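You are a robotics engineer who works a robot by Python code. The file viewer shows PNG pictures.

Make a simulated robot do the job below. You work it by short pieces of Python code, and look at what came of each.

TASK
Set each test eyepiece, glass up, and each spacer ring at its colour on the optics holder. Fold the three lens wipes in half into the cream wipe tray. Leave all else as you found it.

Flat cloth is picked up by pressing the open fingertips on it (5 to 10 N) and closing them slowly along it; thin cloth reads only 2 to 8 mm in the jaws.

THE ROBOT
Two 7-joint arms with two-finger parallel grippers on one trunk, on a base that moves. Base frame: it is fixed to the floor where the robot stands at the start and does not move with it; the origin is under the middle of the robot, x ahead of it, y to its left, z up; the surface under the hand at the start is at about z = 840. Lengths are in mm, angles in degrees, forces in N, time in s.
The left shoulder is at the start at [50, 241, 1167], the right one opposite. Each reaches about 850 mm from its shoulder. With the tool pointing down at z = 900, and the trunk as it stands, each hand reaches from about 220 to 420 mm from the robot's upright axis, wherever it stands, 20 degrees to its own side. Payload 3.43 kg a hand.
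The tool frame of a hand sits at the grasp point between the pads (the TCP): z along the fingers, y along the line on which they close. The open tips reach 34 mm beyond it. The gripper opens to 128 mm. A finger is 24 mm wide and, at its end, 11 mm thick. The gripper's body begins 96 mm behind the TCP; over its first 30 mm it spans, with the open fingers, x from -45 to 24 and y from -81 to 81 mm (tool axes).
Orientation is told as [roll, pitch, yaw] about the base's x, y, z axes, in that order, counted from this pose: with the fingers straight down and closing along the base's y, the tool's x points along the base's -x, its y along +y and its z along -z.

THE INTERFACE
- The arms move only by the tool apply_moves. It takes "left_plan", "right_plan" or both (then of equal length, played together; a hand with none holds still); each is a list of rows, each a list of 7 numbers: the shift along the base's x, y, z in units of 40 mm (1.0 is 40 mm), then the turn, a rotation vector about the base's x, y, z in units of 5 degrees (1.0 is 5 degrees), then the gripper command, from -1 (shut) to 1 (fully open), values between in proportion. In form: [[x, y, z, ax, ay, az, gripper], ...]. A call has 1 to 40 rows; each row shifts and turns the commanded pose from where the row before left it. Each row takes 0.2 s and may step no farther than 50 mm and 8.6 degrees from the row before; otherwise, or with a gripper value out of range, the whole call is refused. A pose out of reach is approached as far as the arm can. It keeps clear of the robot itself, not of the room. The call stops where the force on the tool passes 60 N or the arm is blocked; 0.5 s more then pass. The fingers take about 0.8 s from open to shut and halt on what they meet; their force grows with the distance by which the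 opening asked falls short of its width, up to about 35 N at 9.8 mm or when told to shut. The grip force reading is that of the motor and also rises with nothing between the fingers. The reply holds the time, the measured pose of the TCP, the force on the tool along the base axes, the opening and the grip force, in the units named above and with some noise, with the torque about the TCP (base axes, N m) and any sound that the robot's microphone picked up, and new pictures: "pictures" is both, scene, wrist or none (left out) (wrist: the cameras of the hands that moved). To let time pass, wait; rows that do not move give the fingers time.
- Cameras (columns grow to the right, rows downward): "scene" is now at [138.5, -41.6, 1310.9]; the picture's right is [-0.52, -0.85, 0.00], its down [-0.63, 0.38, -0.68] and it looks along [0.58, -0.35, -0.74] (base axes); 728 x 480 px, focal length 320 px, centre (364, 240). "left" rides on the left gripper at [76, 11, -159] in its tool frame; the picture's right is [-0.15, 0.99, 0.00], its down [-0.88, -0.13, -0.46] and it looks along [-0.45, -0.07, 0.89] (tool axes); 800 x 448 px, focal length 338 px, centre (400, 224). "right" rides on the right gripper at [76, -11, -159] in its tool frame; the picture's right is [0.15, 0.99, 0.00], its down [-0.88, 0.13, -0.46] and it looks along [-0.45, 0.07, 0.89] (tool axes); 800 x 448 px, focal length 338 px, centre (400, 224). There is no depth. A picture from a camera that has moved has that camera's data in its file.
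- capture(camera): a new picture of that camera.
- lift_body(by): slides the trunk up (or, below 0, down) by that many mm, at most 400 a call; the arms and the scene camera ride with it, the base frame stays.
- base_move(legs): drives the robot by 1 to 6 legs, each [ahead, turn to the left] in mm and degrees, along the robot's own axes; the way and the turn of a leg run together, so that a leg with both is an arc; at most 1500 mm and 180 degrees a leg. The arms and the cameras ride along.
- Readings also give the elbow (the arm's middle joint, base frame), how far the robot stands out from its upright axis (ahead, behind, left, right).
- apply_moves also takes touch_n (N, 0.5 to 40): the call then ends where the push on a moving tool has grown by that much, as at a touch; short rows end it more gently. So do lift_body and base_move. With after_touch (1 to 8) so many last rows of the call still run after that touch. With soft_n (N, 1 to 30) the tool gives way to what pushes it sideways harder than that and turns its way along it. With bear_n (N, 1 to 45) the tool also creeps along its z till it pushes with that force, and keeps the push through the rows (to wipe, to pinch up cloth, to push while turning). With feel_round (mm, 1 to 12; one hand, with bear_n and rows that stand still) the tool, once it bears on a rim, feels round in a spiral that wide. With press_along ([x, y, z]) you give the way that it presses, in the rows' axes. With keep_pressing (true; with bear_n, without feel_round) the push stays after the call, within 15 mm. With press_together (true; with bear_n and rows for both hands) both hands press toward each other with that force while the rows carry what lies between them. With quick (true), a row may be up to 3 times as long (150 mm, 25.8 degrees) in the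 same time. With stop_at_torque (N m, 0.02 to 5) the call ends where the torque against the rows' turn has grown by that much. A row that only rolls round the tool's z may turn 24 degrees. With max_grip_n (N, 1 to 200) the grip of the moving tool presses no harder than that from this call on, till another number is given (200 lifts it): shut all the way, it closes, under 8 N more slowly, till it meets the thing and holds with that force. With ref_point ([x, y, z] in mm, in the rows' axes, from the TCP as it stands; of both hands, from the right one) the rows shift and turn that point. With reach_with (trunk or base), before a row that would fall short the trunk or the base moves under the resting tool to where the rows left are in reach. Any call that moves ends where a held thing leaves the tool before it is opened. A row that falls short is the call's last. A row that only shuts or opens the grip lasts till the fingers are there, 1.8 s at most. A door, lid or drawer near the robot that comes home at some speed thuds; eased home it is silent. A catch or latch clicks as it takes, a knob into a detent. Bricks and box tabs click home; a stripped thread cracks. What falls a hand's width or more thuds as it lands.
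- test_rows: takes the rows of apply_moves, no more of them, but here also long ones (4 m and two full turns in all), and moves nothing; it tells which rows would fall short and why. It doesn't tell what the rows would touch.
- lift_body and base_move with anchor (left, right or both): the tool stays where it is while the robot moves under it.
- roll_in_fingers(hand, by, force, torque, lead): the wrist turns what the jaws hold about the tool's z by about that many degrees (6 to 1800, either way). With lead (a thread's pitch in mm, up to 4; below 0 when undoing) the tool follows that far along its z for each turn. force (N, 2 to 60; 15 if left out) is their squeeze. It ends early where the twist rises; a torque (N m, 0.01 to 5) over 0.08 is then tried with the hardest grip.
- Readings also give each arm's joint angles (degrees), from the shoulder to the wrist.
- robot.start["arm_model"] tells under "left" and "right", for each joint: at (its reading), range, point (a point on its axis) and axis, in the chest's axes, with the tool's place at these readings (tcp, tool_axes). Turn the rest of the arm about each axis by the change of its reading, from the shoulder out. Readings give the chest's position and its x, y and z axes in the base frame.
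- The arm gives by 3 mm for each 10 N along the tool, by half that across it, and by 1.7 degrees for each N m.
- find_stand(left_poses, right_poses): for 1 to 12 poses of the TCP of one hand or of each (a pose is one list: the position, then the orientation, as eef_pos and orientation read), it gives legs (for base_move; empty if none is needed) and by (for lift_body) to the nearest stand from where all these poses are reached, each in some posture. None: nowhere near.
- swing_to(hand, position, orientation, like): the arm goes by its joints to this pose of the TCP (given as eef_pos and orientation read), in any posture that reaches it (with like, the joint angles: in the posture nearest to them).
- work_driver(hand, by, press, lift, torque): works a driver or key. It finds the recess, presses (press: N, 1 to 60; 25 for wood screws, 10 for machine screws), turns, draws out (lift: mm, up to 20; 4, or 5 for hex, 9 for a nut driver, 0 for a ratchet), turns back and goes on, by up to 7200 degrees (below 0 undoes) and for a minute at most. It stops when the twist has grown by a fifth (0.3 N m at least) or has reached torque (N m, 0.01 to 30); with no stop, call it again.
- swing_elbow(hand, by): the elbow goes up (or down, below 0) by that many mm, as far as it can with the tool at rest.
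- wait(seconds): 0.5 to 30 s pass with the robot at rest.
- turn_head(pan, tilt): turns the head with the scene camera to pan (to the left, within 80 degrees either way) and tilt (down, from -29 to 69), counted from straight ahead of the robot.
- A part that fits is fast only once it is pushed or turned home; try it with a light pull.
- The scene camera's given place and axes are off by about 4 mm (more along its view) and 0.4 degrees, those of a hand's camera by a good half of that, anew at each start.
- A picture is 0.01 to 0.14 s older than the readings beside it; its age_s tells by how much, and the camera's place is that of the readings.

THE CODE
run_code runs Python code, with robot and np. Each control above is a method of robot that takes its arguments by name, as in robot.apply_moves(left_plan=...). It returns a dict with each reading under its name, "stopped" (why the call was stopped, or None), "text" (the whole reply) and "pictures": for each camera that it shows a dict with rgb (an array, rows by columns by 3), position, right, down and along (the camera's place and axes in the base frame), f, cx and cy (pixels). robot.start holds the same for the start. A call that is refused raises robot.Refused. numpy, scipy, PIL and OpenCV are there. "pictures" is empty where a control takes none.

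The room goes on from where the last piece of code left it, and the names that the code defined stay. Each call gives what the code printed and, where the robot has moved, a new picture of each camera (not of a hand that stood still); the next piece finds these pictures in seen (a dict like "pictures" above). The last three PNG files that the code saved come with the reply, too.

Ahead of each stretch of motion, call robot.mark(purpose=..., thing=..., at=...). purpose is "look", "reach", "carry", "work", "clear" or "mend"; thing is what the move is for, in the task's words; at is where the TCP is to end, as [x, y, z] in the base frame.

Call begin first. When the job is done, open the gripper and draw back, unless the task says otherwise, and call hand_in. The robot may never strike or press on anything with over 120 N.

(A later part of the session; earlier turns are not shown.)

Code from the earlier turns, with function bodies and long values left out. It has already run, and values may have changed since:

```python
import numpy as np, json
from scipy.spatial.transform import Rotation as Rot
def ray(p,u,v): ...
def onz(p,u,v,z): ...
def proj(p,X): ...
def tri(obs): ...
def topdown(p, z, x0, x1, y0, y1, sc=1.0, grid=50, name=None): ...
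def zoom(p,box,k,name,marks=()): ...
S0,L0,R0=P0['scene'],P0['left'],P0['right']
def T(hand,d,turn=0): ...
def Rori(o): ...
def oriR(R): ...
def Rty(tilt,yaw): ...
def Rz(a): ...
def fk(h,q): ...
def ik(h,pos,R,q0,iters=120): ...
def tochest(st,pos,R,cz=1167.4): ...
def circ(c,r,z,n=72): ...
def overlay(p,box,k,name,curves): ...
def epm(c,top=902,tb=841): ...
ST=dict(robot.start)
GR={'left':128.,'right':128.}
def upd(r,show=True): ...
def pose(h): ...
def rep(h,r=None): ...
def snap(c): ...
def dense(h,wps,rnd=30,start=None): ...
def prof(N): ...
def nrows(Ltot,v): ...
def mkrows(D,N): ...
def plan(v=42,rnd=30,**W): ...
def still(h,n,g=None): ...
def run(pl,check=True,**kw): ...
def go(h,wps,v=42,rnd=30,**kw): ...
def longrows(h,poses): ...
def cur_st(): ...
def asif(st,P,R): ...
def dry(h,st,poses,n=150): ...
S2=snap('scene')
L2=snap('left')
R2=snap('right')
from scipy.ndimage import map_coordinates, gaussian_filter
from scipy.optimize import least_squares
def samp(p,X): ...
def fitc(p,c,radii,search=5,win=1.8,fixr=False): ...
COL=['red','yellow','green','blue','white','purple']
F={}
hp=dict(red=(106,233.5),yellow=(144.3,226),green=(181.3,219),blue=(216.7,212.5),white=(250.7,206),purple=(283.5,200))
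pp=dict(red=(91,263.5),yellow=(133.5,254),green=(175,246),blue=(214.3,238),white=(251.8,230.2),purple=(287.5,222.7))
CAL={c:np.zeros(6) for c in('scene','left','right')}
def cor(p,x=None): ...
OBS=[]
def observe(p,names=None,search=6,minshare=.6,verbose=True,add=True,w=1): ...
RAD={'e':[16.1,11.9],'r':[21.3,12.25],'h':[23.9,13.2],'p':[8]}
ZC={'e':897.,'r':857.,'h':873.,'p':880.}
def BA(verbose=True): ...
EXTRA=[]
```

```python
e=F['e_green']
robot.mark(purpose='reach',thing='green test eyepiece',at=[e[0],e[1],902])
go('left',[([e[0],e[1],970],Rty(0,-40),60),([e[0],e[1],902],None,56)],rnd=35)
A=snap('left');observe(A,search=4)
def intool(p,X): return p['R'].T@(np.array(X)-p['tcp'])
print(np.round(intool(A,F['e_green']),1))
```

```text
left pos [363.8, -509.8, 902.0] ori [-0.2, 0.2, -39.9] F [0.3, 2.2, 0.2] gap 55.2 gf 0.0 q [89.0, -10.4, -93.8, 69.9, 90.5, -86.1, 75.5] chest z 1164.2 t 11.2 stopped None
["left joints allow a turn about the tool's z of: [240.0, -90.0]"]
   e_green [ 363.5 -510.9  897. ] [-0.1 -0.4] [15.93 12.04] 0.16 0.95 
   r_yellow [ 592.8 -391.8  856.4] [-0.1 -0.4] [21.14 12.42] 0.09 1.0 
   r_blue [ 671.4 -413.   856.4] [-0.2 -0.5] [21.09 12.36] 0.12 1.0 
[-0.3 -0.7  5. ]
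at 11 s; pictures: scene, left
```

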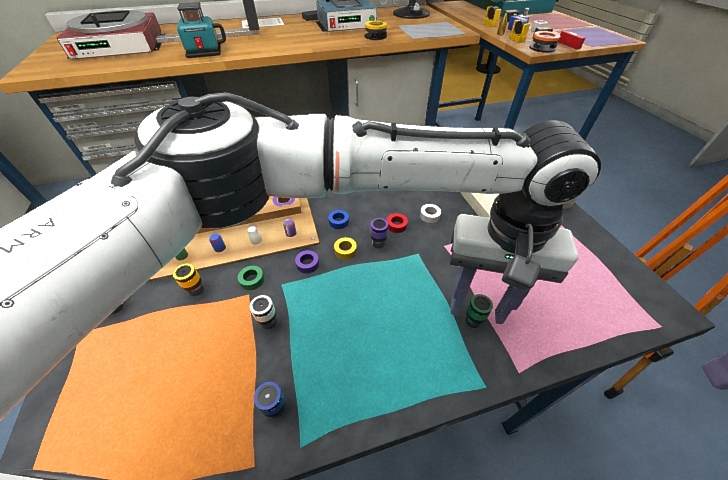

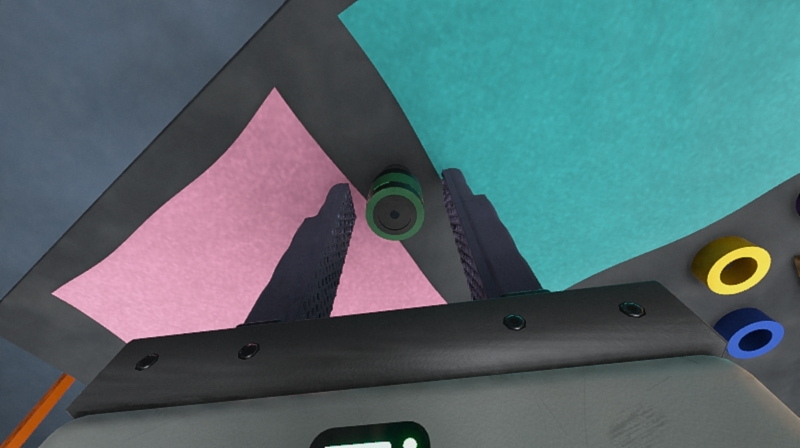

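```python
def grip(h,gap=0,n=1,**kw): return run({h+'_plan':still(h,n,gap)},check=False,**kw)
def held(p,kind,zt):
    # centre of the held part's top face, in tool axes; zt = its depth along the tool z
    q=cor(p);c0=p['tcp']+p['R']@np.array([0,0,zt]);c,rr,rms,sh=fitc(q,c0,RAD[kind],search=3)
    print('held',np.round(intool(p,c),2),rr,rms,sh);return intool(p,c)
grip('left',0,max_grip_n=20)
A=snap('left');held(A,'e',5)
h=F['h_green']
robot.mark(purpose='carry',thing='green test eyepiece',at=[h[0],h[1],908])
go('left',[([e[0],e[1],995],),([h[0]-15,h[1]-12,995],Rty(0,-10)),([h[0],h[1],962],)],rnd=50)
A=snap('left');off=held(A,'e',5);o=observe(A,search=4)
```

```text
left pos [363.9, -509.9, 902.1] ori [-0.2, 0.2, -39.9] F [0.3, 1.4, -0.2] gap 30.8 gf 20.5 q [89.0, -10.4, -93.8, 69.9, 90.5, -86.1, 75.5] chest z 1164.1 t 12.8 stopped None
["left joints allow a turn about the tool's z of: [240.0, -90.0]"]
held [-0.28  0.47  5.  ] [16.14 12.07] 0.19 0.84
left pos [799.1, -126.4, 962.4] ori [0.1, -0.2, -10.3] F [-0.3, 0.8, -0.5] gap 30.8 gf 20.8 q [93.3, 51.7, -89.4, 62.3, 90.1, -93.6, 35.5] chest z 1166.6 t 17.6 stopped None
["left joints allow a turn about the tool's z of: [200.0, -130.0]"]
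held [-0.61  0.48  5.  ] [16.   12.06] 0.21 0.91
   h_red [823.4   7.5 868.6] [0. 0.] [23.76 13.22] 0.14 0.99 
   h_yellow [811.3 -59.4 868.6] [-0.5 -0. ] [23.94 13.5 ] 0.2 0.95 
   p_yellow [727.8 -44.2 880.4] [-0.9 -0.1] [8.06] 0.05 1.0 
   h_green [ 799.2 -126.2  868.6] [0.5 0.1] [23.73 13.4 ] 0.15 0.69 
   p_green [ 715.7 -111.1  880.4] [0.1 0.1] [8.12] 0.08 1.0 
   h_blue [ 787.  -193.   868.6] [0.1 0.2] [23.79 13.27] 0.18 1.0 
   p_blue [ 703.3 -178.4  880.4] [ 0.1 -0.3] [8.46] 0.21 0.94 
   h_white [ 774.9 -260.   868.6] [0.1 0.1] [23.99 13.71] 0.19 0.98 
   p_white [ 691.3 -244.9  880.4] [ 0.1 -0.5] [7.97] 0.11 0.92 
   h_purple [ 762.7 -326.7  868.6] [0.4 0.1] [23.82 13.15] 0.19 0.95 
   p_purple [ 679.2 -311.8  880.4] [0.2 0.1] [7.96] 0.12 0.94
at 18 s; pictures: scene, left
```

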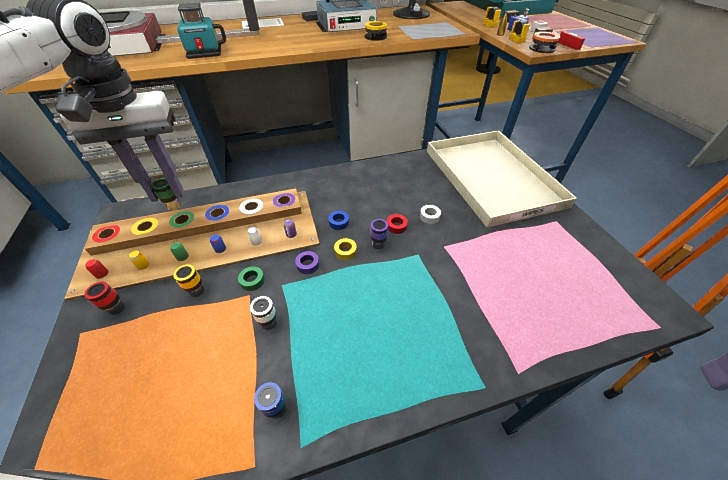

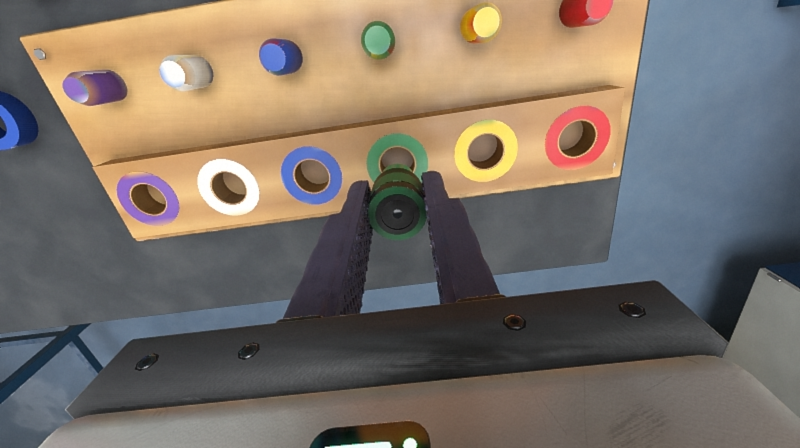

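```python
BA()
def seat(target,off,z,R=None,touch=6,v=6):
    p,Rn=pose('left');R=Rn if R is None else R
    t=np.array(target,float)-R@np.array(off); 
    wp=[([t[0],t[1],p[2]-min(4,(p[2]-z)/3)],R),([t[0],t[1],z],)]
    return go('left',wp,v=v,rnd=2,touch_n=touch)
h=F['h_green']
seat(h,off,904,Rty(0,-10),v=10)
A=snap('left');held(A,'e',5)
```

```text
{'scene': [1.16, 0.52, -2.75, -0.42, -0.11, 0.02], 'left': [1.34, -0.44, -0.48, 0.16, 0.09, -0.16], 'right': [1.05, -0.12, 0.13, 0.09, -0.13, 0.14]} {'e': np.float64(896.9), 'r': np.float64(856.2), 'h': np.float64(868.4), 'p': np.float64(880.4)} rms 0.41
left pos [798.3, -127.1, 910.0] ori [0.1, -0.3, -9.8] F [-1.3, 1.7, 1.2] gap 30.8 gf 20.0 q [87.2, 51.9, -89.1, 62.8, 88.8, -87.9, 36.3] chest z 1166.5 t 20.7 stopped stopped in row 8 (left hand): the force on the tool changed by as much as was asked; the commanded pose now lies on the row's line, as far along as the tool got
["left joints allow a turn about the tool's z of: [200.0, -130.0]", "stopped in row 8 (left hand): the force on the tool changed by as much as was asked; the commanded pose now lies on the row's line, as far along as the tool got"]
held [-0.57  0.74  5.  ] [16.06 12.08] 0.19 0.82
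at 21 s; pictures: scene, left
```

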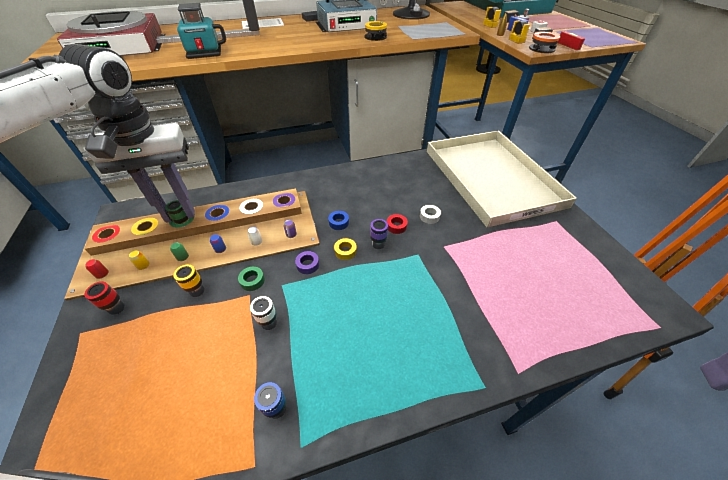

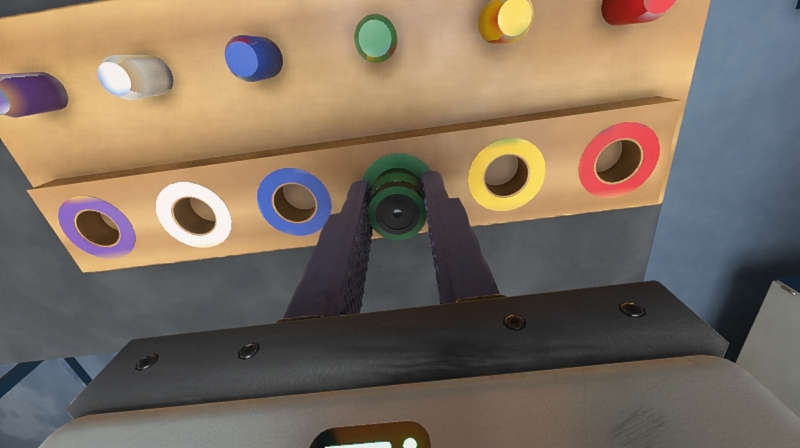

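```python
def release(thing,gap=50):
    p,R=pose('left');robot.mark(purpose='clear',thing=thing,at=[p[0],p[1],p[2]+55]);grip('left',gap)
def ep_reach(col,yaw=-10,ztr=962):
    e=F['e_'+col];p,R=pose('left')
    robot.mark(purpose='reach',thing=col+' test eyepiece',at=[e[0],e[1],902])
    go('left',[([p[0],p[1],ztr+8],),([e[0],e[1],ztr+8],Rty(0,yaw),56),([e[0],e[1],902],)],rnd=28)
    A=snap('left');o=observe(A,['e_'+col],search=4);d=intool(A,o['e_'+col]);print('in tool',np.round(d,1));assert np.abs(d[:2]).max()<3.5
def ep_put(col,yaw=-10,ztr=995):
    grip('left',0,max_grip_n=20);assert 28<ST['left_finger_gap']<34
    off=held(snap('left'),'e',5);h=F['h_'+col];p,R=pose('left');Rn=Rty(0,yaw);t=h-Rn@off
    robot.mark(purpose='carry',thing=col+' test eyepiece',at=[t[0],t[1],910])
    go('left',[([p[0],p[1],ztr],),([t[0],t[1],ztr],Rn),([t[0],t[1],940],)],rnd=30)
    A=snap('left');off=held(A,'e',5);c=A['tcp']+A['R']@off;print('above hole by',np.round(c-h,1));assert np.abs(c-h)[:2].max()<3
    seat(h,off,905,Rn,v=10)
    assert ST['left_eef_pos'][2]<913
release('green test eyepiece');ep_reach('yellow');ep_put('yellow')
```

```text
left pos [798.8, -126.2, 909.1] ori [0.1, -0.3, -9.8] F [-0.9, 1.0, 1.1] gap 49.8 gf 0.0 q [87.1, 51.9, -89.1, 62.7, 88.8, -87.8, 36.1] chest z 1166.6 t 22.6 stopped None
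["left joints allow a turn about the tool's z of: [200.0, -130.0]"]
left pos [628.0, -123.5, 901.8] ori [0.2, 0.2, -9.9] F [-0.4, -0.6, 0.8] gap 56.8 gf 0.2 q [85.2, 69.3, -89.5, 110.7, 87.1, -87.1, 66.6] chest z 1166.0 t 24.9 stopped None
["left joints allow a turn about the tool's z of: [240.0, -100.0]"]
   e_yellow [ 628.  -122.9  896.9] [-0.3  0.2] [16.12 11.94] 0.17 0.97 
in tool [0.1 0.6 4.9]
left pos [628.0, -123.5, 901.7] ori [0.1, 0.2, -9.9] F [-0.6, -0.6, 0.9] gap 31.1 gf 20.6 q [85.1, 69.3, -89.5, 110.7, 87.1, -87.0, 66.7] chest z 1166.0 t 26.5 stopped None
["left joints allow a turn about the tool's z of: [240.0, -100.0]"]
held [-0.27  0.66  5.  ] [16.11 12.  ] 0.16 0.89
left pos [811.0, -59.6, 940.0] ori [0.0, 0.0, -9.9] F [0.0, 0.9, -0.2] gap 30.8 gf 19.7 q [89.9, 59.0, -87.7, 62.4, 89.0, -91.9, 28.6] chest z 1166.4 t 28.9 stopped None
["left joints allow a turn about the tool's z of: [200.0, -140.0]"]
held [-0.31  0.58  5.  ] [16.02 11.97] 0.19 0.96
above hole by [-0.   0.1 66.6]
left pos [811.2, -59.5, 909.7] ori [0.0, 0.0, -9.9] F [0.3, 1.1, 1.2] gap 30.8 gf 20.1 q [86.1, 58.9, -87.5, 62.2, 88.7, -88.3, 28.5] chest z 1166.3 t 31.1 stopped stopped in row 5 (left hand): the force on the tool changed by as much as was asked; the commanded pose now lies on the row's line, as far along as the tool got
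["left joints allow a turn about the tool's z of: [200.0, -140.0]", "stopped in row 5 (left hand): the force on the tool changed by as much as was asked; the commanded pose now lies on the row's line, as far along as the tool got"]
at 31 s; pictures: scene, left
```

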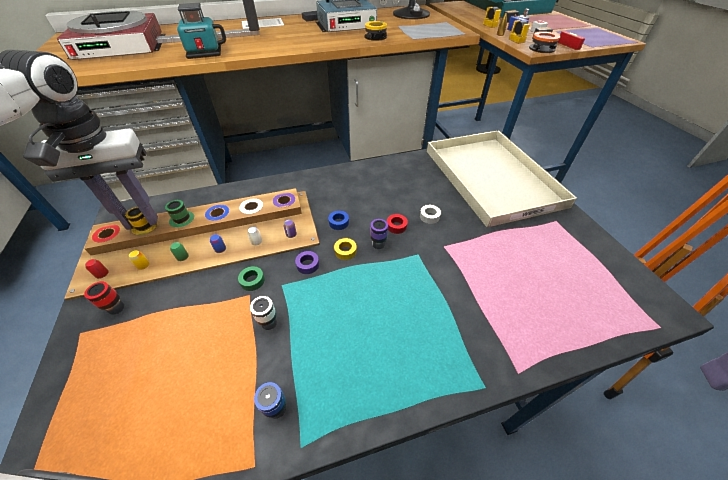

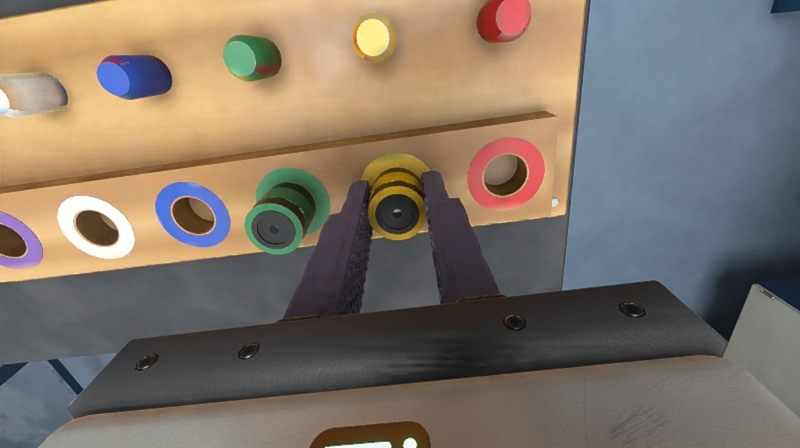

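```python
def rep(h,r=None):
    print(h,'pos',ST[h+'_eef_pos'],'ori',ST[h+'_orientation'],'F',ST[h+'_force'],'gap',ST[h+'_finger_gap'],'gf',ST[h+'_gripper_force'],'q',np.round(ST[h+'_joint angles']).astype(int).tolist(),'t',ST['time'],(ST['stopped'] or '')[:70])
def run(pl,check=True,**kw):
    if check:
        t=robot.test_rows(**pl)['text']
        if 'fall short' in t: print('TEST:',t); raise RuntimeError('reach')
    r=upd(robot.apply_moves(**pl,**kw))
    for k,rows in pl.items(): GR[k[:-5]]=(rows[-1][6]+1)*64; rep(k[:-5])
    ex=[l for l in r['text'].split('\n') if not l.startswith(('left_','right_','time','trunk','robot x','stands','chest','head','left joints','right joints','stopped in'))]
    if ex: print(ex)
    return r
release('yellow test eyepiece',46);ep_reach('red');ep_put('red')
release('red test eyepiece',46);ep_reach('white',-20);ep_put('white')
```

```text
left pos [811.4, -59.3, 908.4] ori [0.0, 0.0, -9.9] F [0.1, 0.7, 0.2] gap 45.9 gf 0.2 q [86, 59, -88, 62, 89, -88, 28] t 31.6 
left pos [654.0, 1.4, 902.7] ori [0.1, 0.0, -10.2] F [-0.8, 1.4, 0.8] gap 56.0 gf 0.2 q [81, 88, -86, 110, 88, -86, 47] t 33.8 
   e_red [654.4   2.  896.9] [0.2 0.3] [16.02 12.03] 0.16 0.95 
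in tool [-0.3  0.7  5.8]
left pos [654.0, 1.4, 902.6] ori [0.1, 0.0, -10.2] F [-0.8, 1.2, 0.9] gap 30.8 gf 20.5 q [81, 88, -86, 110, 88, -86, 47] t 35.4 
held [-0.03  0.67  5.  ] [15.94 11.99] 0.19 0.92
left pos [823.3, 6.4, 939.9] ori [0.1, 0.0, -10.2] F [-0.2, 0.1, -0.9] gap 30.8 gf 20.5 q [89, 64, -86, 59, 88, -93, 20] t 37.8 
held [0.03 0.8  5.  ] [15.92 11.93] 0.19 0.95
above hole by [-0.  -0.5 66.5]
left pos [823.6, 7.1, 910.7] ori [-0.5, 0.1, -9.7] F [-0.6, 0.8, 0.8] gap 30.8 gf 20.7 q [85, 64, -86, 58, 89, -89, 19] t 40.0 stopped in row 5 (left hand): the force on the tool changed by as much
left pos [823.6, 7.3, 910.7] ori [-0.4, 0.1, -9.7] F [-0.7, 0.9, 0.2] gap 45.6 gf 0.1 q [85, 64, -86, 58, 89, -89, 19] t 40.7 
left pos [510.4, -218.3, 901.3] ori [0.1, -0.1, -20.2] F [-0.4, 0.1, 0.3] gap 53.8 gf 0.0 q [84, 52, -89, 123, 85, -89, 86] t 43.9 
   e_white [ 511.1 -217.8  896.9] [-0.   0.1] [16.1  11.93] 0.14 0.99 
in tool [-0.5  0.7  4.4]
left pos [510.5, -218.2, 901.4] ori [0.1, -0.1, -20.2] F [0.0, -0.1, 0.4] gap 31.1 gf 17.2 q [84, 52, -89, 123, 85, -89, 86] t 45.5 
held [-0.64  0.67  5.  ] [16.07 11.99] 0.18 0.98
left pos [774.9, -260.2, 940.5] ori [-0.2, -0.1, -9.9] F [0.3, 0.7, -0.1] gap 30.8 gf 20.1 q [89, 33, -85, 51, 86, -93, 44] t 48.3 
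held [-0.71  0.7   5.  ] [16.04 11.98] 0.18 1.0
above hole by [ 0.7  0.4 67.1]
left pos [774.2, -261.2, 909.4] ori [0.4, 0.2, -9.9] F [0.0, 1.0, 2.9] gap 30.8 gf 20.2 q [86, 32, -85, 50, 85, -90, 43] t 50.6 stopped in row 5 (left hand): the force on the tool changed by as much
at 51 s; pictures: scene, left
```

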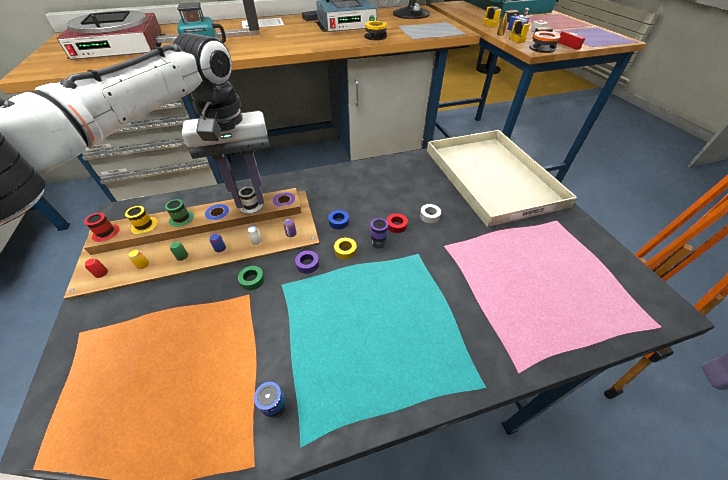

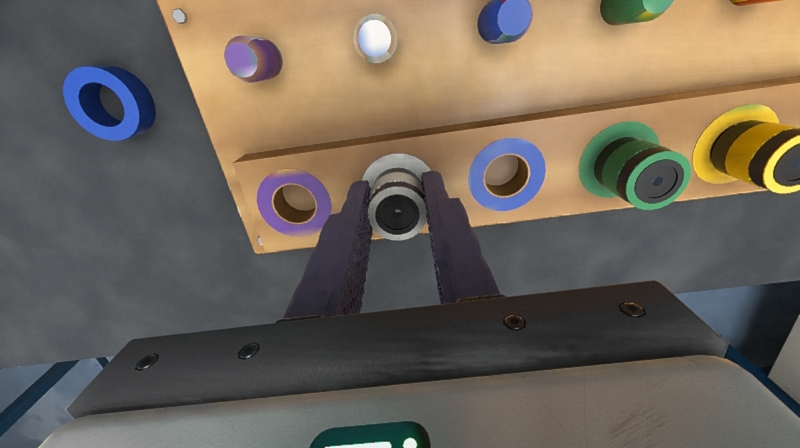

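```python
release('white test eyepiece',46);ep_reach('blue',-30);ep_put('blue')
release('blue test eyepiece',46);ep_reach('purple',-25);ep_put('purple',ztr=985)
```

```text
left pos [774.1, -261.1, 908.2] ori [0.4, 0.2, -10.0] F [0.2, 0.4, 0.7] gap 45.9 gf 0.0 q [86, 32, -85, 50, 85, -90, 44] t 51.4 
left pos [382.5, -192.6, 902.2] ori [-0.1, 0.3, -30.1] F [0.3, 0.3, 0.3] gap 56.0 gf 0.0 q [80, 44, -88, 144, 82, -93, 104] t 54.9 
   e_blue [ 382.7 -192.   896.9] [ 0.1 -0. ] [15.95 12.06] 0.16 0.97 
in tool [0.1 0.6 5.3]
left pos [382.7, -192.6, 902.2] ori [0.0, 0.3, -30.1] F [-0.2, 0.4, 0.0] gap 30.8 gf 20.6 q [82, 44, -89, 144, 83, -92, 104] t 56.7 
held [0.27 0.57 5.  ] [15.98 12.04] 0.2 0.87
left pos [787.4, -192.0, 940.9] ori [-0.1, -0.4, -9.9] F [-0.4, 1.3, -0.6] gap 30.5 gf 20.5 q [87, 43, -81, 59, 84, -94, 41] t 60.1 
held [0.07 0.73 5.  ] [15.96 12.04] 0.19 0.95
above hole by [ 0.4  1.7 67.5]
left pos [786.6, -194.4, 910.2] ori [0.1, 0.1, -9.9] F [-0.8, 0.7, 0.2] gap 30.5 gf 21.0 q [84, 42, -81, 58, 84, -92, 41] t 62.3 stopped in row 5 (left hand): the force on the tool changed by as much
left pos [786.8, -194.3, 909.0] ori [0.1, 0.2, -9.9] F [-1.0, 0.7, -0.1] gap 45.6 gf 0.0 q [84, 42, -81, 58, 84, -92, 41] t 62.9 
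left pos [579.6, -456.2, 902.2] ori [-0.2, -0.2, -24.9] F [-0.4, 0.5, 0.6] gap 54.6 gf 0.0 q [84, 7, -83, 58, 81, -92, 60] t 66.0 
   e_purple [ 582.9 -460.2  896.9] [ 3.6 -4. ] [15.86 11.31] 0.3 0.42 REJ
Traceback (most recent call last):
  File "code21", line 2, in <module>
    release('blue test eyepiece',46);ep_reach('purple',-25);ep_put('purple',ztr=985)
                                     ~~~~~~~~^^^^^^^^^^^^^^
  File "code19", line 7, in ep_reach
    A=snap('left');o=observe(A,['e_'+col],search=4);d=intool(A,o['e_'+col]);print('in tool',np.round(d,1));assert np.abs(d[:2]).max()<3.5
                                                               ~^^^^^^^^^^
KeyError: 'e_purple'
at 66 s; pictures: scene, left
```

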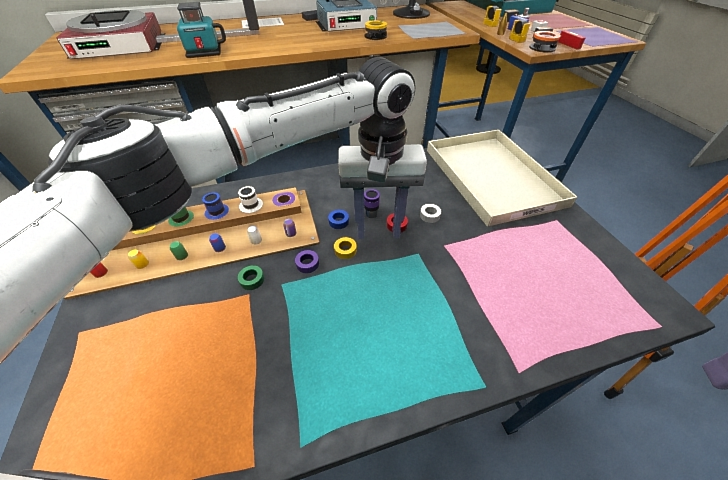

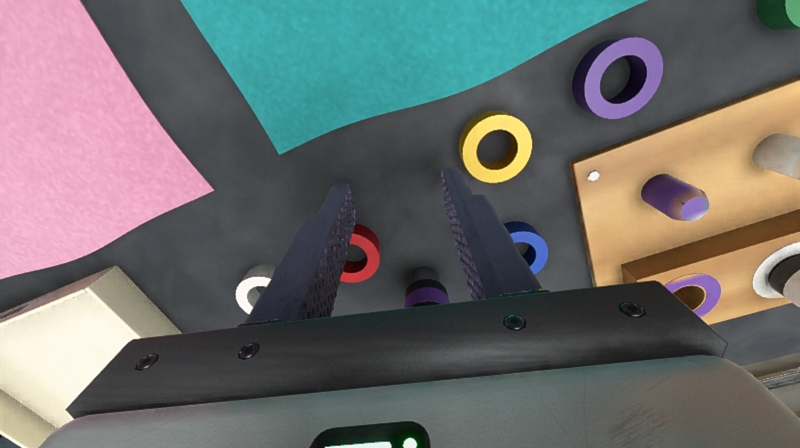

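```python
A=snap('left');S3=snap('scene')
print('left');observe(A,[n for n in F if n[0] in'rp'],search=4,add=False)
print('scene');observe(S3,[n for n in F if n[0]=='r'],search=4,add=False)
zoom(S3,(320,170,450,260),10,'z1.png');zoom(A,(330,220,560,330),6,'z2.png')
```

```text
left
   r_red [ 607.3 -514.8  856.2] [0.1 0.1] [21.14 12.46] 0.13 0.58 REJ
   r_yellow [ 593.2 -391.4  856.2] [0.1 0.2] [21.14 12.52] 0.05 1.0 
   r_white [ 600.3 -593.2  856.2] [0.1 0. ] [21.16 12.45] 0.08 0.44 REJ
   r_blue [ 672.  -412.7  856.2] [0.1 0. ] [21.19 12.62] 0.07 0.45 REJ
   r_purple [ 595.6 -315.   856.2] [0.  0.1] [21.07 12.56] 0.04 1.0 
   p_purple [ 679.1 -311.7  880.4] [-0.1 -0. ] [8.01] 0.16 0.91 
scene
   r_red [ 607.5 -515.1  856.2] [ 0.3 -0.2] [21.45 12.63] 0.26 0.53 REJ
   r_yellow [ 593.2 -391.5  856.2] [0.1 0.1] [21.37 11.94] 0.25 0.9 
   r_white [ 600.3 -593.1  856.2] [0.1 0.1] [21.43 11.66] 0.32 0.83 
   r_blue [ 671.7 -412.5  856.2] [-0.2  0.2] [21.18 12.03] 0.28 0.91 
   r_green [ 606.3 -214.3  856.2] [-0.1  0. ] [21.04 12.22] 0.26 0.96 
   r_purple [ 595.6 -315.   856.2] [0. 0.] [21.21 12.08] 0.28 0.97
at 66 s; pictures: z1.png, z2.png
```

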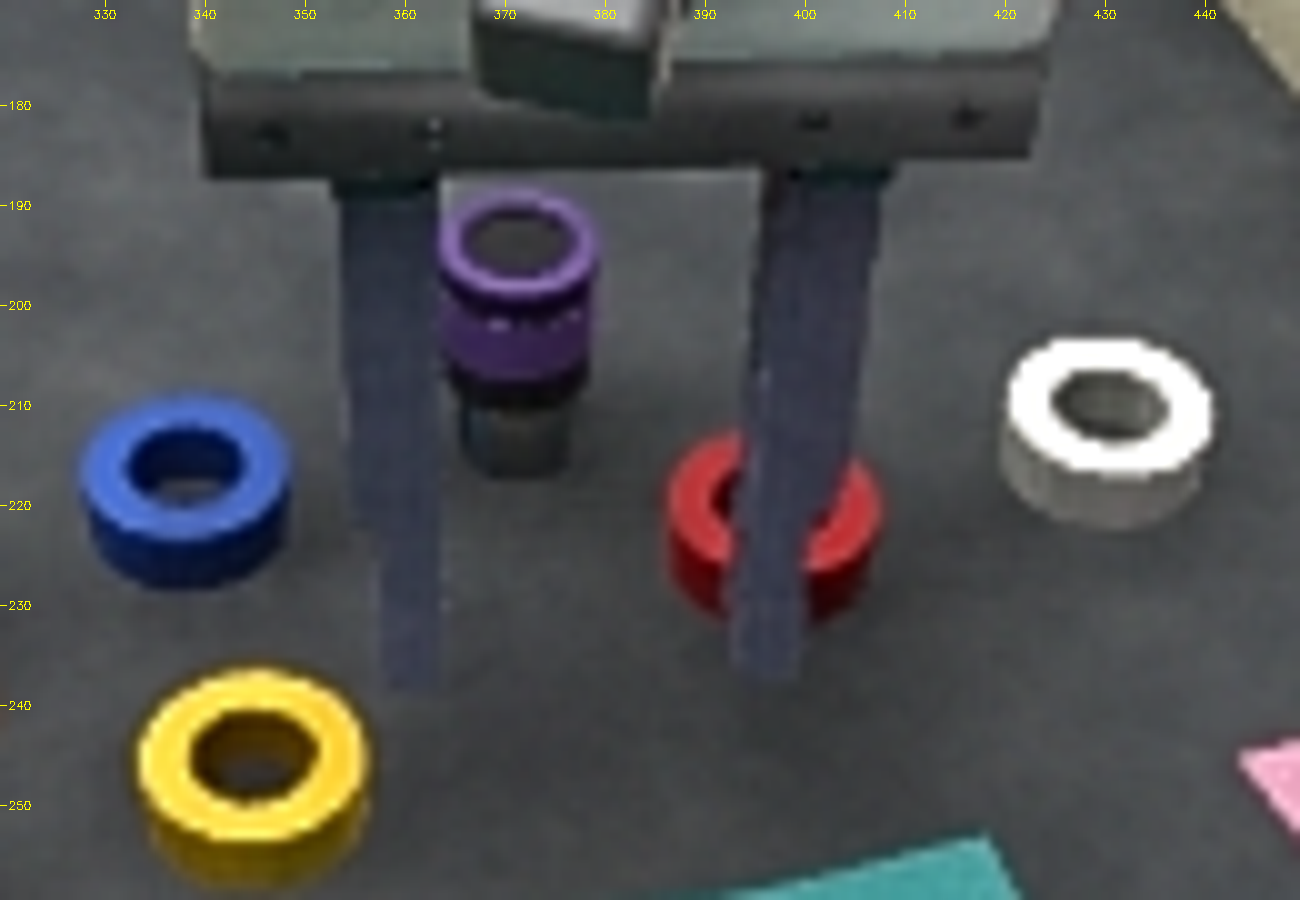

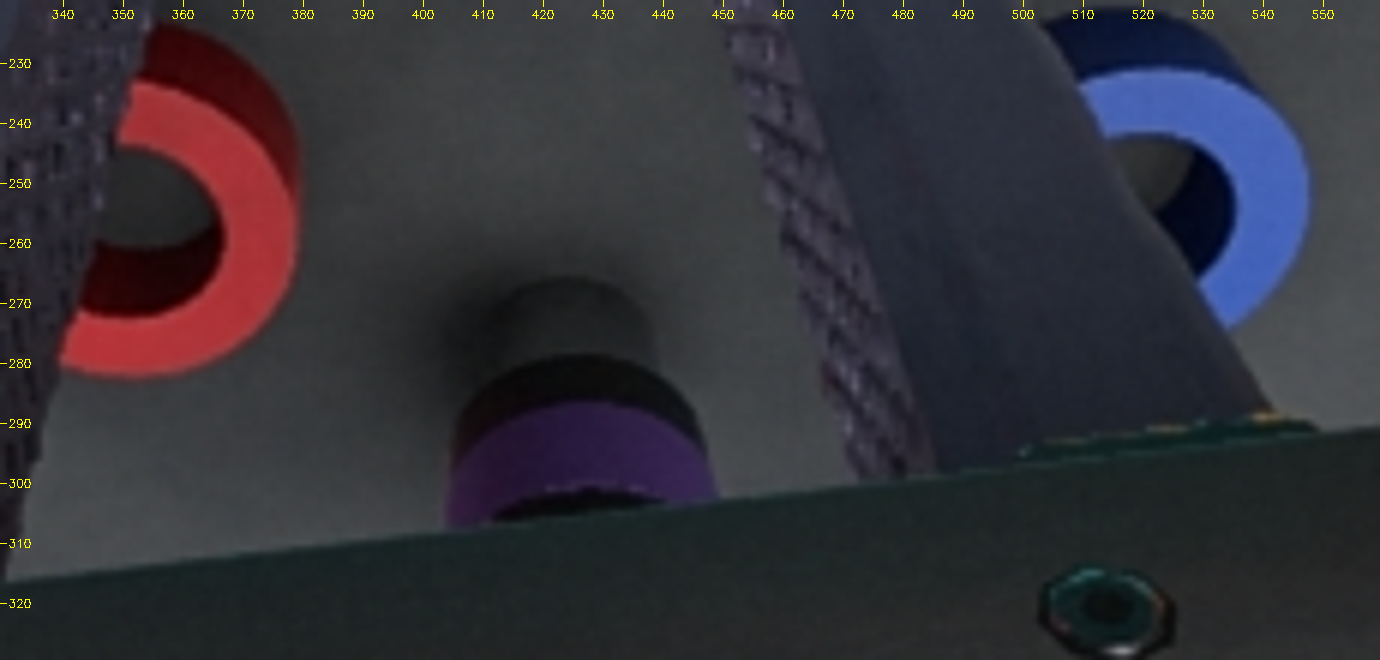

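```python
F['e_purple']=onz(cor(S3),371.5,193.5,896.9)
OBS[:]=[o for o in OBS if o[1]!='e_purple']
o=observe(S3,['e_purple'],search=3,add=False,minshare=.4);F['e_purple']=o['e_purple']
overlay(cor(A),(380,240,470,330),8,'z1.png',epm(F['e_purple'],896.9,840.4))
e=F['e_purple'];p,R=pose('left');print(e-p, R.T@(e-p))
for yw in (-25,-18):
  print(robot.test_rows(**plan(v=30,left=[([e[0],e[1],902],Rty(0,yw))]))['text'])
  print(robot.test_rows(**plan(v=30,left=[([e[0],e[1],902],Rty(0,yw)),([e[0],e[1],975],)]))['text'])
```

```text
e_purple [ 660.9 -483.6  896.9] [-0.2  0.7] [16.21 11.62] 0.31 0.72 
[ 81.3271124  -27.40954406  -5.3       ] [-85.28865      9.39944668   5.56497076]
left hand would fall short: row 4 (row 4: the arm is stretched; short by 12.0 mm and 0.0 degrees; no clear posture reaches the last pose from here; it does with the base 100.0 mm ahead and 0.0 to the left; it does with the tool turned by [-14.0, -5.0, 0.0] degrees about the base axes; with reach_with the robot looks for a place from which the rows are in reach)
left hand would fall short: row 4, 7 (row 4: the arm is stretched; short by 16.0 mm and 0.0 degrees; no clear posture reaches the last pose from here; it does with the base 100.0 mm ahead and 0.0 to the left; it does with the tool turned by [-14.0, -5.0, 0.0] degrees about the base axes; with reach_with the robot looks for a place from which the rows are in reach)
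left hand would fall short: row 4 (row 4: the arm is stretched; short by 12.0 mm and 1.0 degrees; no clear posture reaches the last pose from here; it does with the base 100.0 mm ahead and 0.0 to the left; it does with the tool turned by [-13.0, -7.0, 0.0] degrees about the base axes; with reach_with the robot looks for a place from which the rows are in reach)
left hand would fall short: row 4, 7 (row 4: the arm is stretched; short by 16.0 mm and 1.0 degrees; no clear posture reaches the last pose from here; it does with the base 100.0 mm ahead and 0.0 to the left; it does with the tool turned by [-13.0, -7.0, 0.0] degrees about the base axes; with reach_with the robot looks for a place from which the rows are in reach)
at 66 s; pictures: scene, z1.png
```

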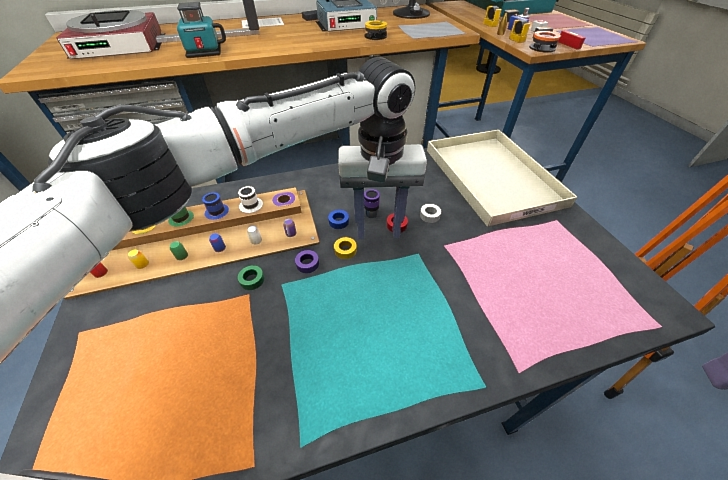

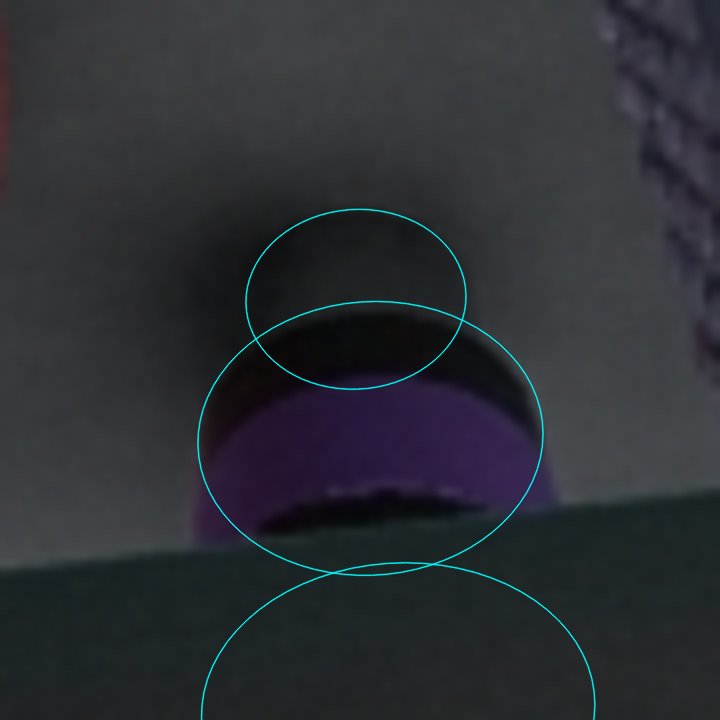

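```python
Rg=Rty(15,-25);fw=Rz(-25)@[1,0,0];g=np.r_[(e-5*fw)[:2],903]
robot.mark(purpose='reach',thing='purple test eyepiece',at=g.tolist())
go('left',[(g-45*fw+[0,0,2],Rty(10,-25),60),(g,Rg,60)],v=25,rnd=20)
A=snap('left');o=observe(A,['e_purple'],search=4,add=False);print(np.round(intool(A,o['e_purple']),1))
```

```text
left pos [656.7, -481.3, 903.4] ori [0.3, -14.8, -25.3] F [-0.6, -0.1, -0.1] gap 59.6 gf 0.1 q [85, 6, -87, 51, 72, -81, 56] t 67.8 
   e_purple [ 660.8 -483.9  896.9] [-0.1 -0.3] [16.07 12.14] 0.22 0.91 
[-3.  -0.6  7.5]
at 68 s; pictures: scene, left
```

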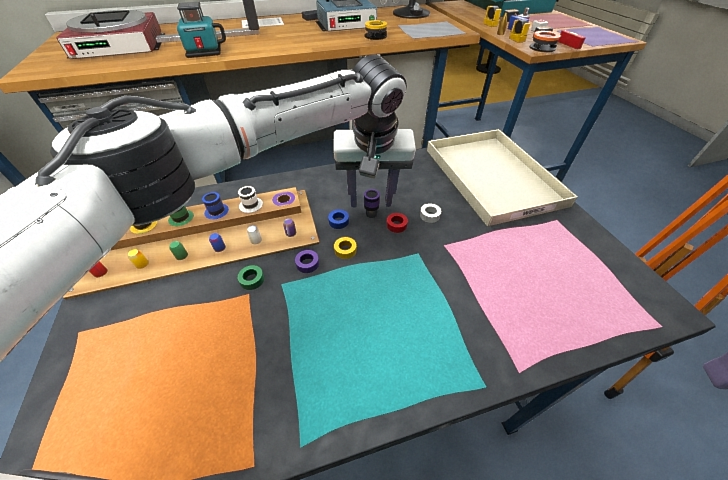

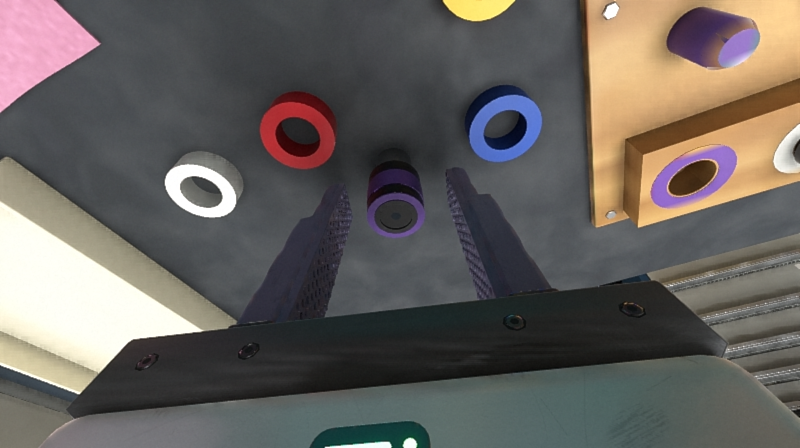

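```python
def held2(p,kind,guess):
    q=cor(p);c0=p['tcp']+p['R']@np.array(guess);c,rr,rms,sh=fitc(q,c0,RAD[kind],search=3)
    print('held',np.round(intool(p,c),2),rr,rms,sh);assert sh>.5;return intool(p,c)
grip('left',0,max_grip_n=20);assert 28<ST['left_finger_gap']<34
off=held2(snap('left'),'e',intool(A,o['e_purple']));h=F['h_purple'];p,R=pose('left');Rn=Rty(14.8,-10);t=h-Rn@off
robot.mark(purpose='carry',thing='purple test eyepiece',at=[t[0],t[1],911])
go('left',[([p[0],p[1],975],),([t[0],t[1],975],Rn),([t[0],t[1],941],)],rnd=28)
A=snap('left');off=held2(A,'e',off);c=A['tcp']+A['R']@off;print('above hole by',np.round(c-h,1));assert np.abs(c-h)[:2].max()<3
seat(h,off,906,Rn,v=10)
```

```text
left pos [656.9, -481.1, 903.2] ori [0.3, -14.9, -25.3] F [-0.5, -0.5, 0.2] gap 31.1 gf 21.1 q [85, 6, -87, 51, 72, -81, 56] t 70.1 
held [-3.19  0.8   7.57] [16.11 12.22] 0.23 0.86
left pos [757.4, -326.4, 941.2] ori [-0.2, -15.0, -10.0] F [-0.5, -0.2, -0.7] gap 31.1 gf 20.2 q [87, 31, -83, 67, 73, -86, 61] t 72.4 
held [-3.39  0.76  7.63] [16.14 12.22] 0.24 0.94
above hole by [-0.   0.2 66.3]
left pos [757.1, -327.0, 911.2] ori [-0.1, -14.8, -10.0] F [-0.5, 0.3, 1.2] gap 30.8 gf 20.2 q [85, 30, -85, 66, 72, -83, 61] t 74.6 stopped in row 5 (left hand): the force on the tool changed by as much
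at 75 s; pictures: scene, left
```

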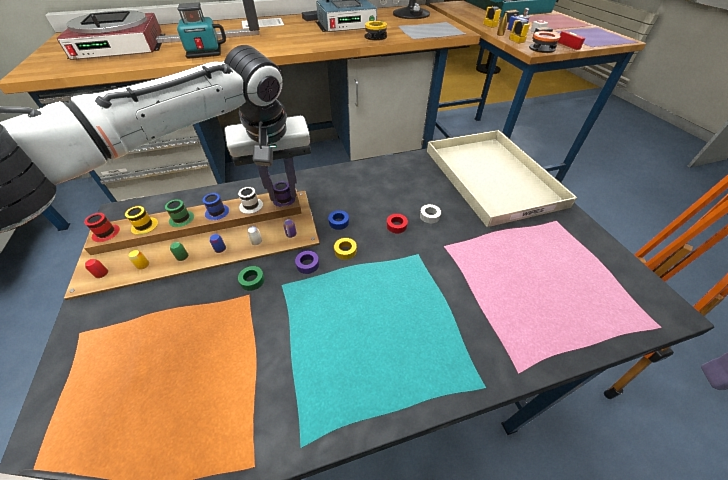

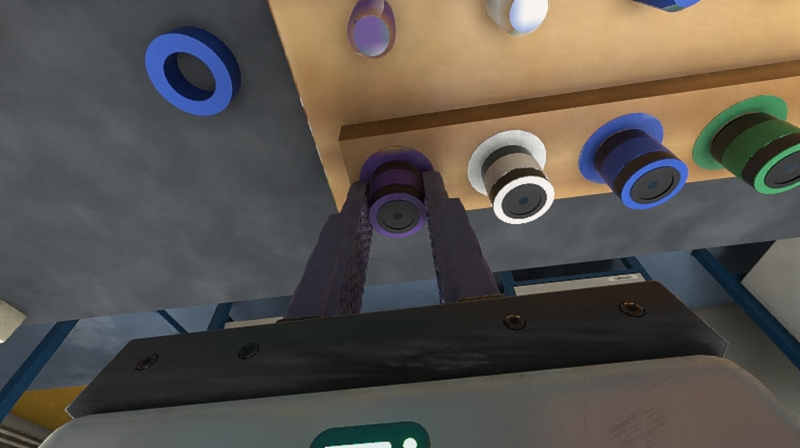

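```python
def ring_check(col):
    n='r_'+col
    for c in('left','scene'):
        o=observe(snap(c),[n],search=4,add=False,verbose=False)
        if n in o: print(col,'seen by',c,np.round(o[n]-F[n],1)[:2]);return True
    print(col,'NOT seen in place');return False
def ring_reach(col,tilt=0,yaw=-10,zup=935,ztr=925):
    e=F['r_'+col];p,R=pose('left');Rg=Rty(tilt,yaw);s,c=np.sin(np.radians(tilt)),np.cos(np.radians(tilt))
    g=e-Rz(yaw)@[26*s,0,0];g[2]=843.3+34*c+12*s
    robot.mark(purpose='reach',thing=col+' spacer ring',at=g.tolist())
    go('left',[([p[0],p[1],zup],),([g[0],g[1],ztr],Rg,64),(g,)],rnd=22)
    A=snap('left');o=observe(A,['r_'+col],search=4,add=False,minshare=.5);d=o['r_'+col]-e;assert np.abs(d).max()<3.5
    return intool(A,o['r_'+col])
def ring_put(col,guess,yaw=-10,ztr=945):
    grip('left',0,max_grip_n=20);assert 38<ST['left_finger_gap']<45
    off=held2(snap('left'),'r',guess);h=F['p_'+col];p,R=pose('left');Rn=Rz(yaw-ST['left_orientation'][2])@R;t=h-Rn@off;dz=p[2]-840.3
    robot.mark(purpose='carry',thing=col+' spacer ring',at=[t[0],t[1],848.3+dz])
    go('left',[([p[0],p[1],ztr+5],),([t[0],t[1],ztr+5],Rn),([t[0],t[1],889+dz],)],rnd=22)
    A=snap('left');off=held2(A,'r',off);c=A['tcp']+A['R']@off;print('above peg by',np.round(c-h,1));assert np.abs(c-h)[:2].max()<3
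    seat(h,off,843.5+dz,Rn,v=10);zb=ST['left_eef_pos'][2]-dz;print('ring bottom',round(zb,1));assert zb<851
assert ring_check('blue')
release('purple test eyepiece',46)
gs=ring_reach('blue',0,-25,zup=972,ztr=945);ring_put('blue',gs)
```

```text
blue seen by left [0.3 0.2]
left pos [757.1, -326.9, 911.1] ori [-0.1, -14.8, -10.0] F [-0.5, 0.4, 0.7] gap 45.9 gf 0.1 q [85, 30, -85, 66, 72, -83, 61] t 75.1 
left pos [671.7, -413.1, 877.0] ori [0.3, 0.3, -24.8] F [0.5, 0.0, 0.8] gap 65.0 gf 0.1 q [82, 10, -83, 44, 81, -89, 43] t 77.3 
   r_blue [ 672.1 -412.5  856.2] [0.3 0.3] [21.05 12.57] 0.05 1.0 
left pos [671.8, -413.0, 876.9] ori [0.3, 0.3, -24.8] F [0.2, 0.5, 1.2] gap 40.9 gf 21.2 q [82, 10, -83, 44, 81, -89, 43] t 79.1 
held [-0.17  0.7  20.81] [21.07 12.58] 0.11 0.95
left pos [703.6, -178.6, 925.4] ori [0.0, 0.4, -10.1] F [-0.4, 0.6, 0.6] gap 40.9 gf 21.0 q [83, 54, -80, 87, 86, -94, 57] t 81.5 
held [-0.37  0.77 20.81] [21.01 12.62] 0.19 0.75
above peg by [ 0.7  0.2 24.2]
left pos [703.2, -179.3, 885.0] ori [0.5, 0.2, -10.1] F [-0.6, -0.1, 1.1] gap 40.9 gf 21.4 q [78, 54, -81, 87, 83, -90, 57] t 84.2 stopped in row 7 (left hand): the force on the tool changed by as much
ring bottom 848.4
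at 84 s; pictures: scene, left
```

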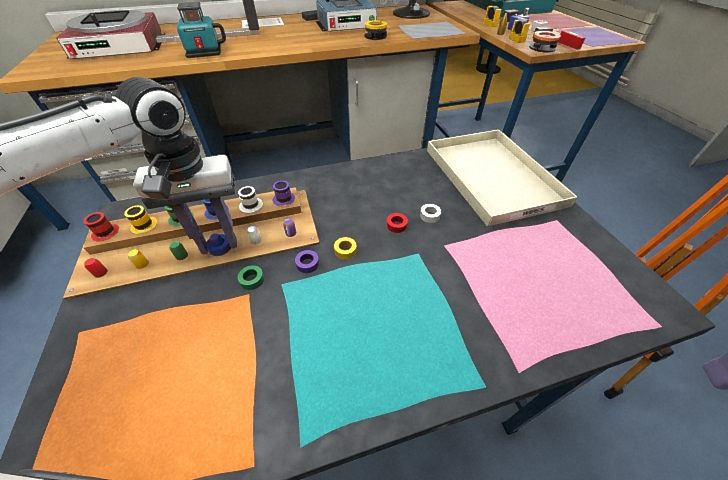

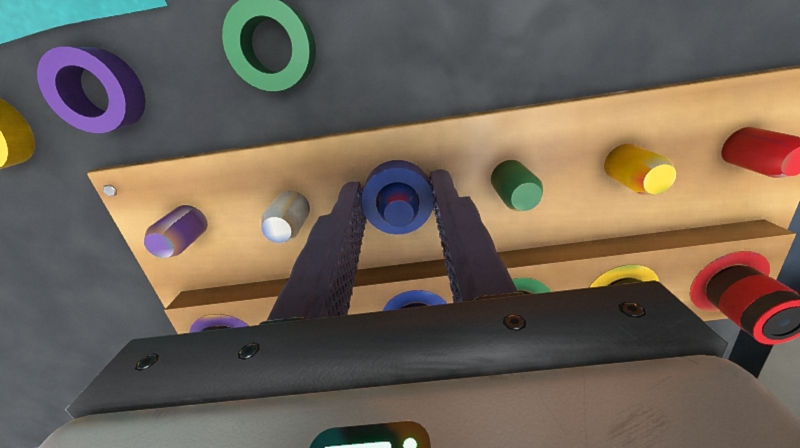

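```python
prev='blue'
for col,yw in (('green',-10),('purple',-15),('yellow',-20)):
    assert ring_check(col)
    release(prev+' spacer ring',53)
    gs=ring_reach(col,0,yw,zup=938,ztr=935);ring_put(col,gs);prev=col
```

```text
green seen by left [0.2 0.1]
left pos [703.1, -179.1, 884.2] ori [0.5, 0.2, -10.1] F [-0.9, 0.0, 0.3] gap 52.9 gf 0.0 q [78, 54, -81, 87, 83, -90, 57] t 84.9 
left pos [605.8, -214.6, 877.4] ori [-0.1, 0.0, -10.1] F [-1.4, -0.7, 0.3] gap 63.8 gf 0.1 q [77, 53, -82, 105, 82, -90, 77] t 86.7 
   r_green [ 606.5 -214.3  856.2] [0.1 0. ] [21.03 12.57] 0.05 1.0 
left pos [606.0, -214.2, 877.4] ori [-0.1, 0.0, -10.1] F [-1.1, -0.6, 1.2] gap 40.9 gf 20.7 q [77, 53, -82, 105, 82, -90, 77] t 88.5 
held [-0.41  0.55 21.21] [21.03 12.58] 0.13 0.96
left pos [715.8, -111.2, 925.9] ori [0.0, 0.0, -10.1] F [-0.7, 0.5, 0.4] gap 40.9 gf 21.2 q [81, 64, -78, 90, 86, -94, 50] t 90.5 
held [-0.42  0.49 21.21] [21.02 12.6 ] 0.18 0.7
above peg by [ 0.6  0.2 24.3]
left pos [714.3, -112.2, 885.5] ori [-0.1, 0.0, -9.6] F [0.6, -0.4, 1.1] gap 40.9 gf 20.4 q [76, 64, -79, 90, 84, -88, 51] t 93.2 stopped in row 7 (left hand): the force on the tool changed by as much
ring bottom 848.4
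purple seen by scene [-0.2  0. ]
left pos [714.3, -112.1, 885.5] ori [-0.1, 0.0, -9.6] F [0.7, -0.2, 0.7] gap 52.9 gf 0.0 q [76, 64, -79, 90, 84, -88, 51] t 93.7 
left pos [596.1, -315.2, 876.6] ori [-0.1, -0.1, -15.3] F [0.0, 1.6, 0.9] gap 63.8 gf 0.1 q [78, 35, -82, 91, 80, -91, 75] t 96.2 
   r_purple [ 595.6 -315.   856.2] [0.1 0.1] [21.05 12.58] 0.05 1.0 
left pos [596.1, -315.2, 876.7] ori [-0.1, -0.1, -15.3] F [0.1, 1.4, 0.9] gap 40.0 gf 20.6 q [78, 35, -82, 91, 80, -91, 75] t 98.1 
held [ 0.66  0.49 20.41] [21.03 12.58] 0.12 0.95
left pos [680.0, -311.9, 925.3] ori [-0.1, -0.1, -9.9] F [-0.4, 1.3, -0.1] gap 40.0 gf 20.9 q [83, 32, -79, 73, 82, -95, 64] t 99.7 
held [ 0.43  0.64 20.41] [20.99 12.59] 0.19 0.67
above peg by [ 0.5  0.5 24.5]
left pos [678.7, -312.4, 884.7] ori [-0.1, -0.1, -9.9] F [-0.3, -1.2, 1.7] gap 40.0 gf 20.6 q [79, 32, -80, 72, 80, -91, 64] t 102.4 stopped in row 7 (left hand): the force on the tool changed by as much
ring bottom 848.3
yellow seen by left [ 0.1 -0. ]
left pos [678.8, -312.3, 884.6] ori [-0.1, -0.1, -9.9] F [-0.1, -1.0, 1.2] gap 52.9 gf 0.1 q [79, 32, -80, 72, 80, -91, 64] t 102.9 
left pos [593.4, -391.4, 876.8] ori [-0.1, 0.0, -20.1] F [-1.0, 0.7, 0.8] gap 65.0 gf 0.2 q [78, 20, -81, 74, 78, -92, 68] t 105.4 
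   r_yellow [ 593.3 -391.7  856.2] [ 0.2 -0.1] [21.14 12.54] 0.05 1.0 
left pos [593.3, -391.6, 876.9] ori [-0.1, 0.0, -20.1] F [-0.9, 0.3, 0.4] gap 40.3 gf 20.6 q [78, 20, -81, 74, 78, -92, 68] t 107.4 
held [ 0.06  0.35 20.61] [21.06 12.56] 0.1 0.97
left pos [728.4, -44.2, 925.7] ori [0.2, -0.1, -9.8] F [0.5, 0.1, 1.1] gap 40.3 gf 20.5 q [78, 73, -75, 90, 86, -94, 42] t 110.4 
held [-0.03  0.74 20.61] [21.05 12.63] 0.12 0.77
above peg by [ 0.7  0.6 24.7]
left pos [727.7, -45.1, 884.9] ori [-0.3, 0.0, -10.3] F [-0.4, -0.1, 1.0] gap 40.0 gf 20.3 q [74, 73, -77, 90, 85, -87, 42] t 113.2 stopped in row 7 (left hand): the force on the tool changed by as much
ring bottom 848.3
at 113 s; pictures: scene, left
```

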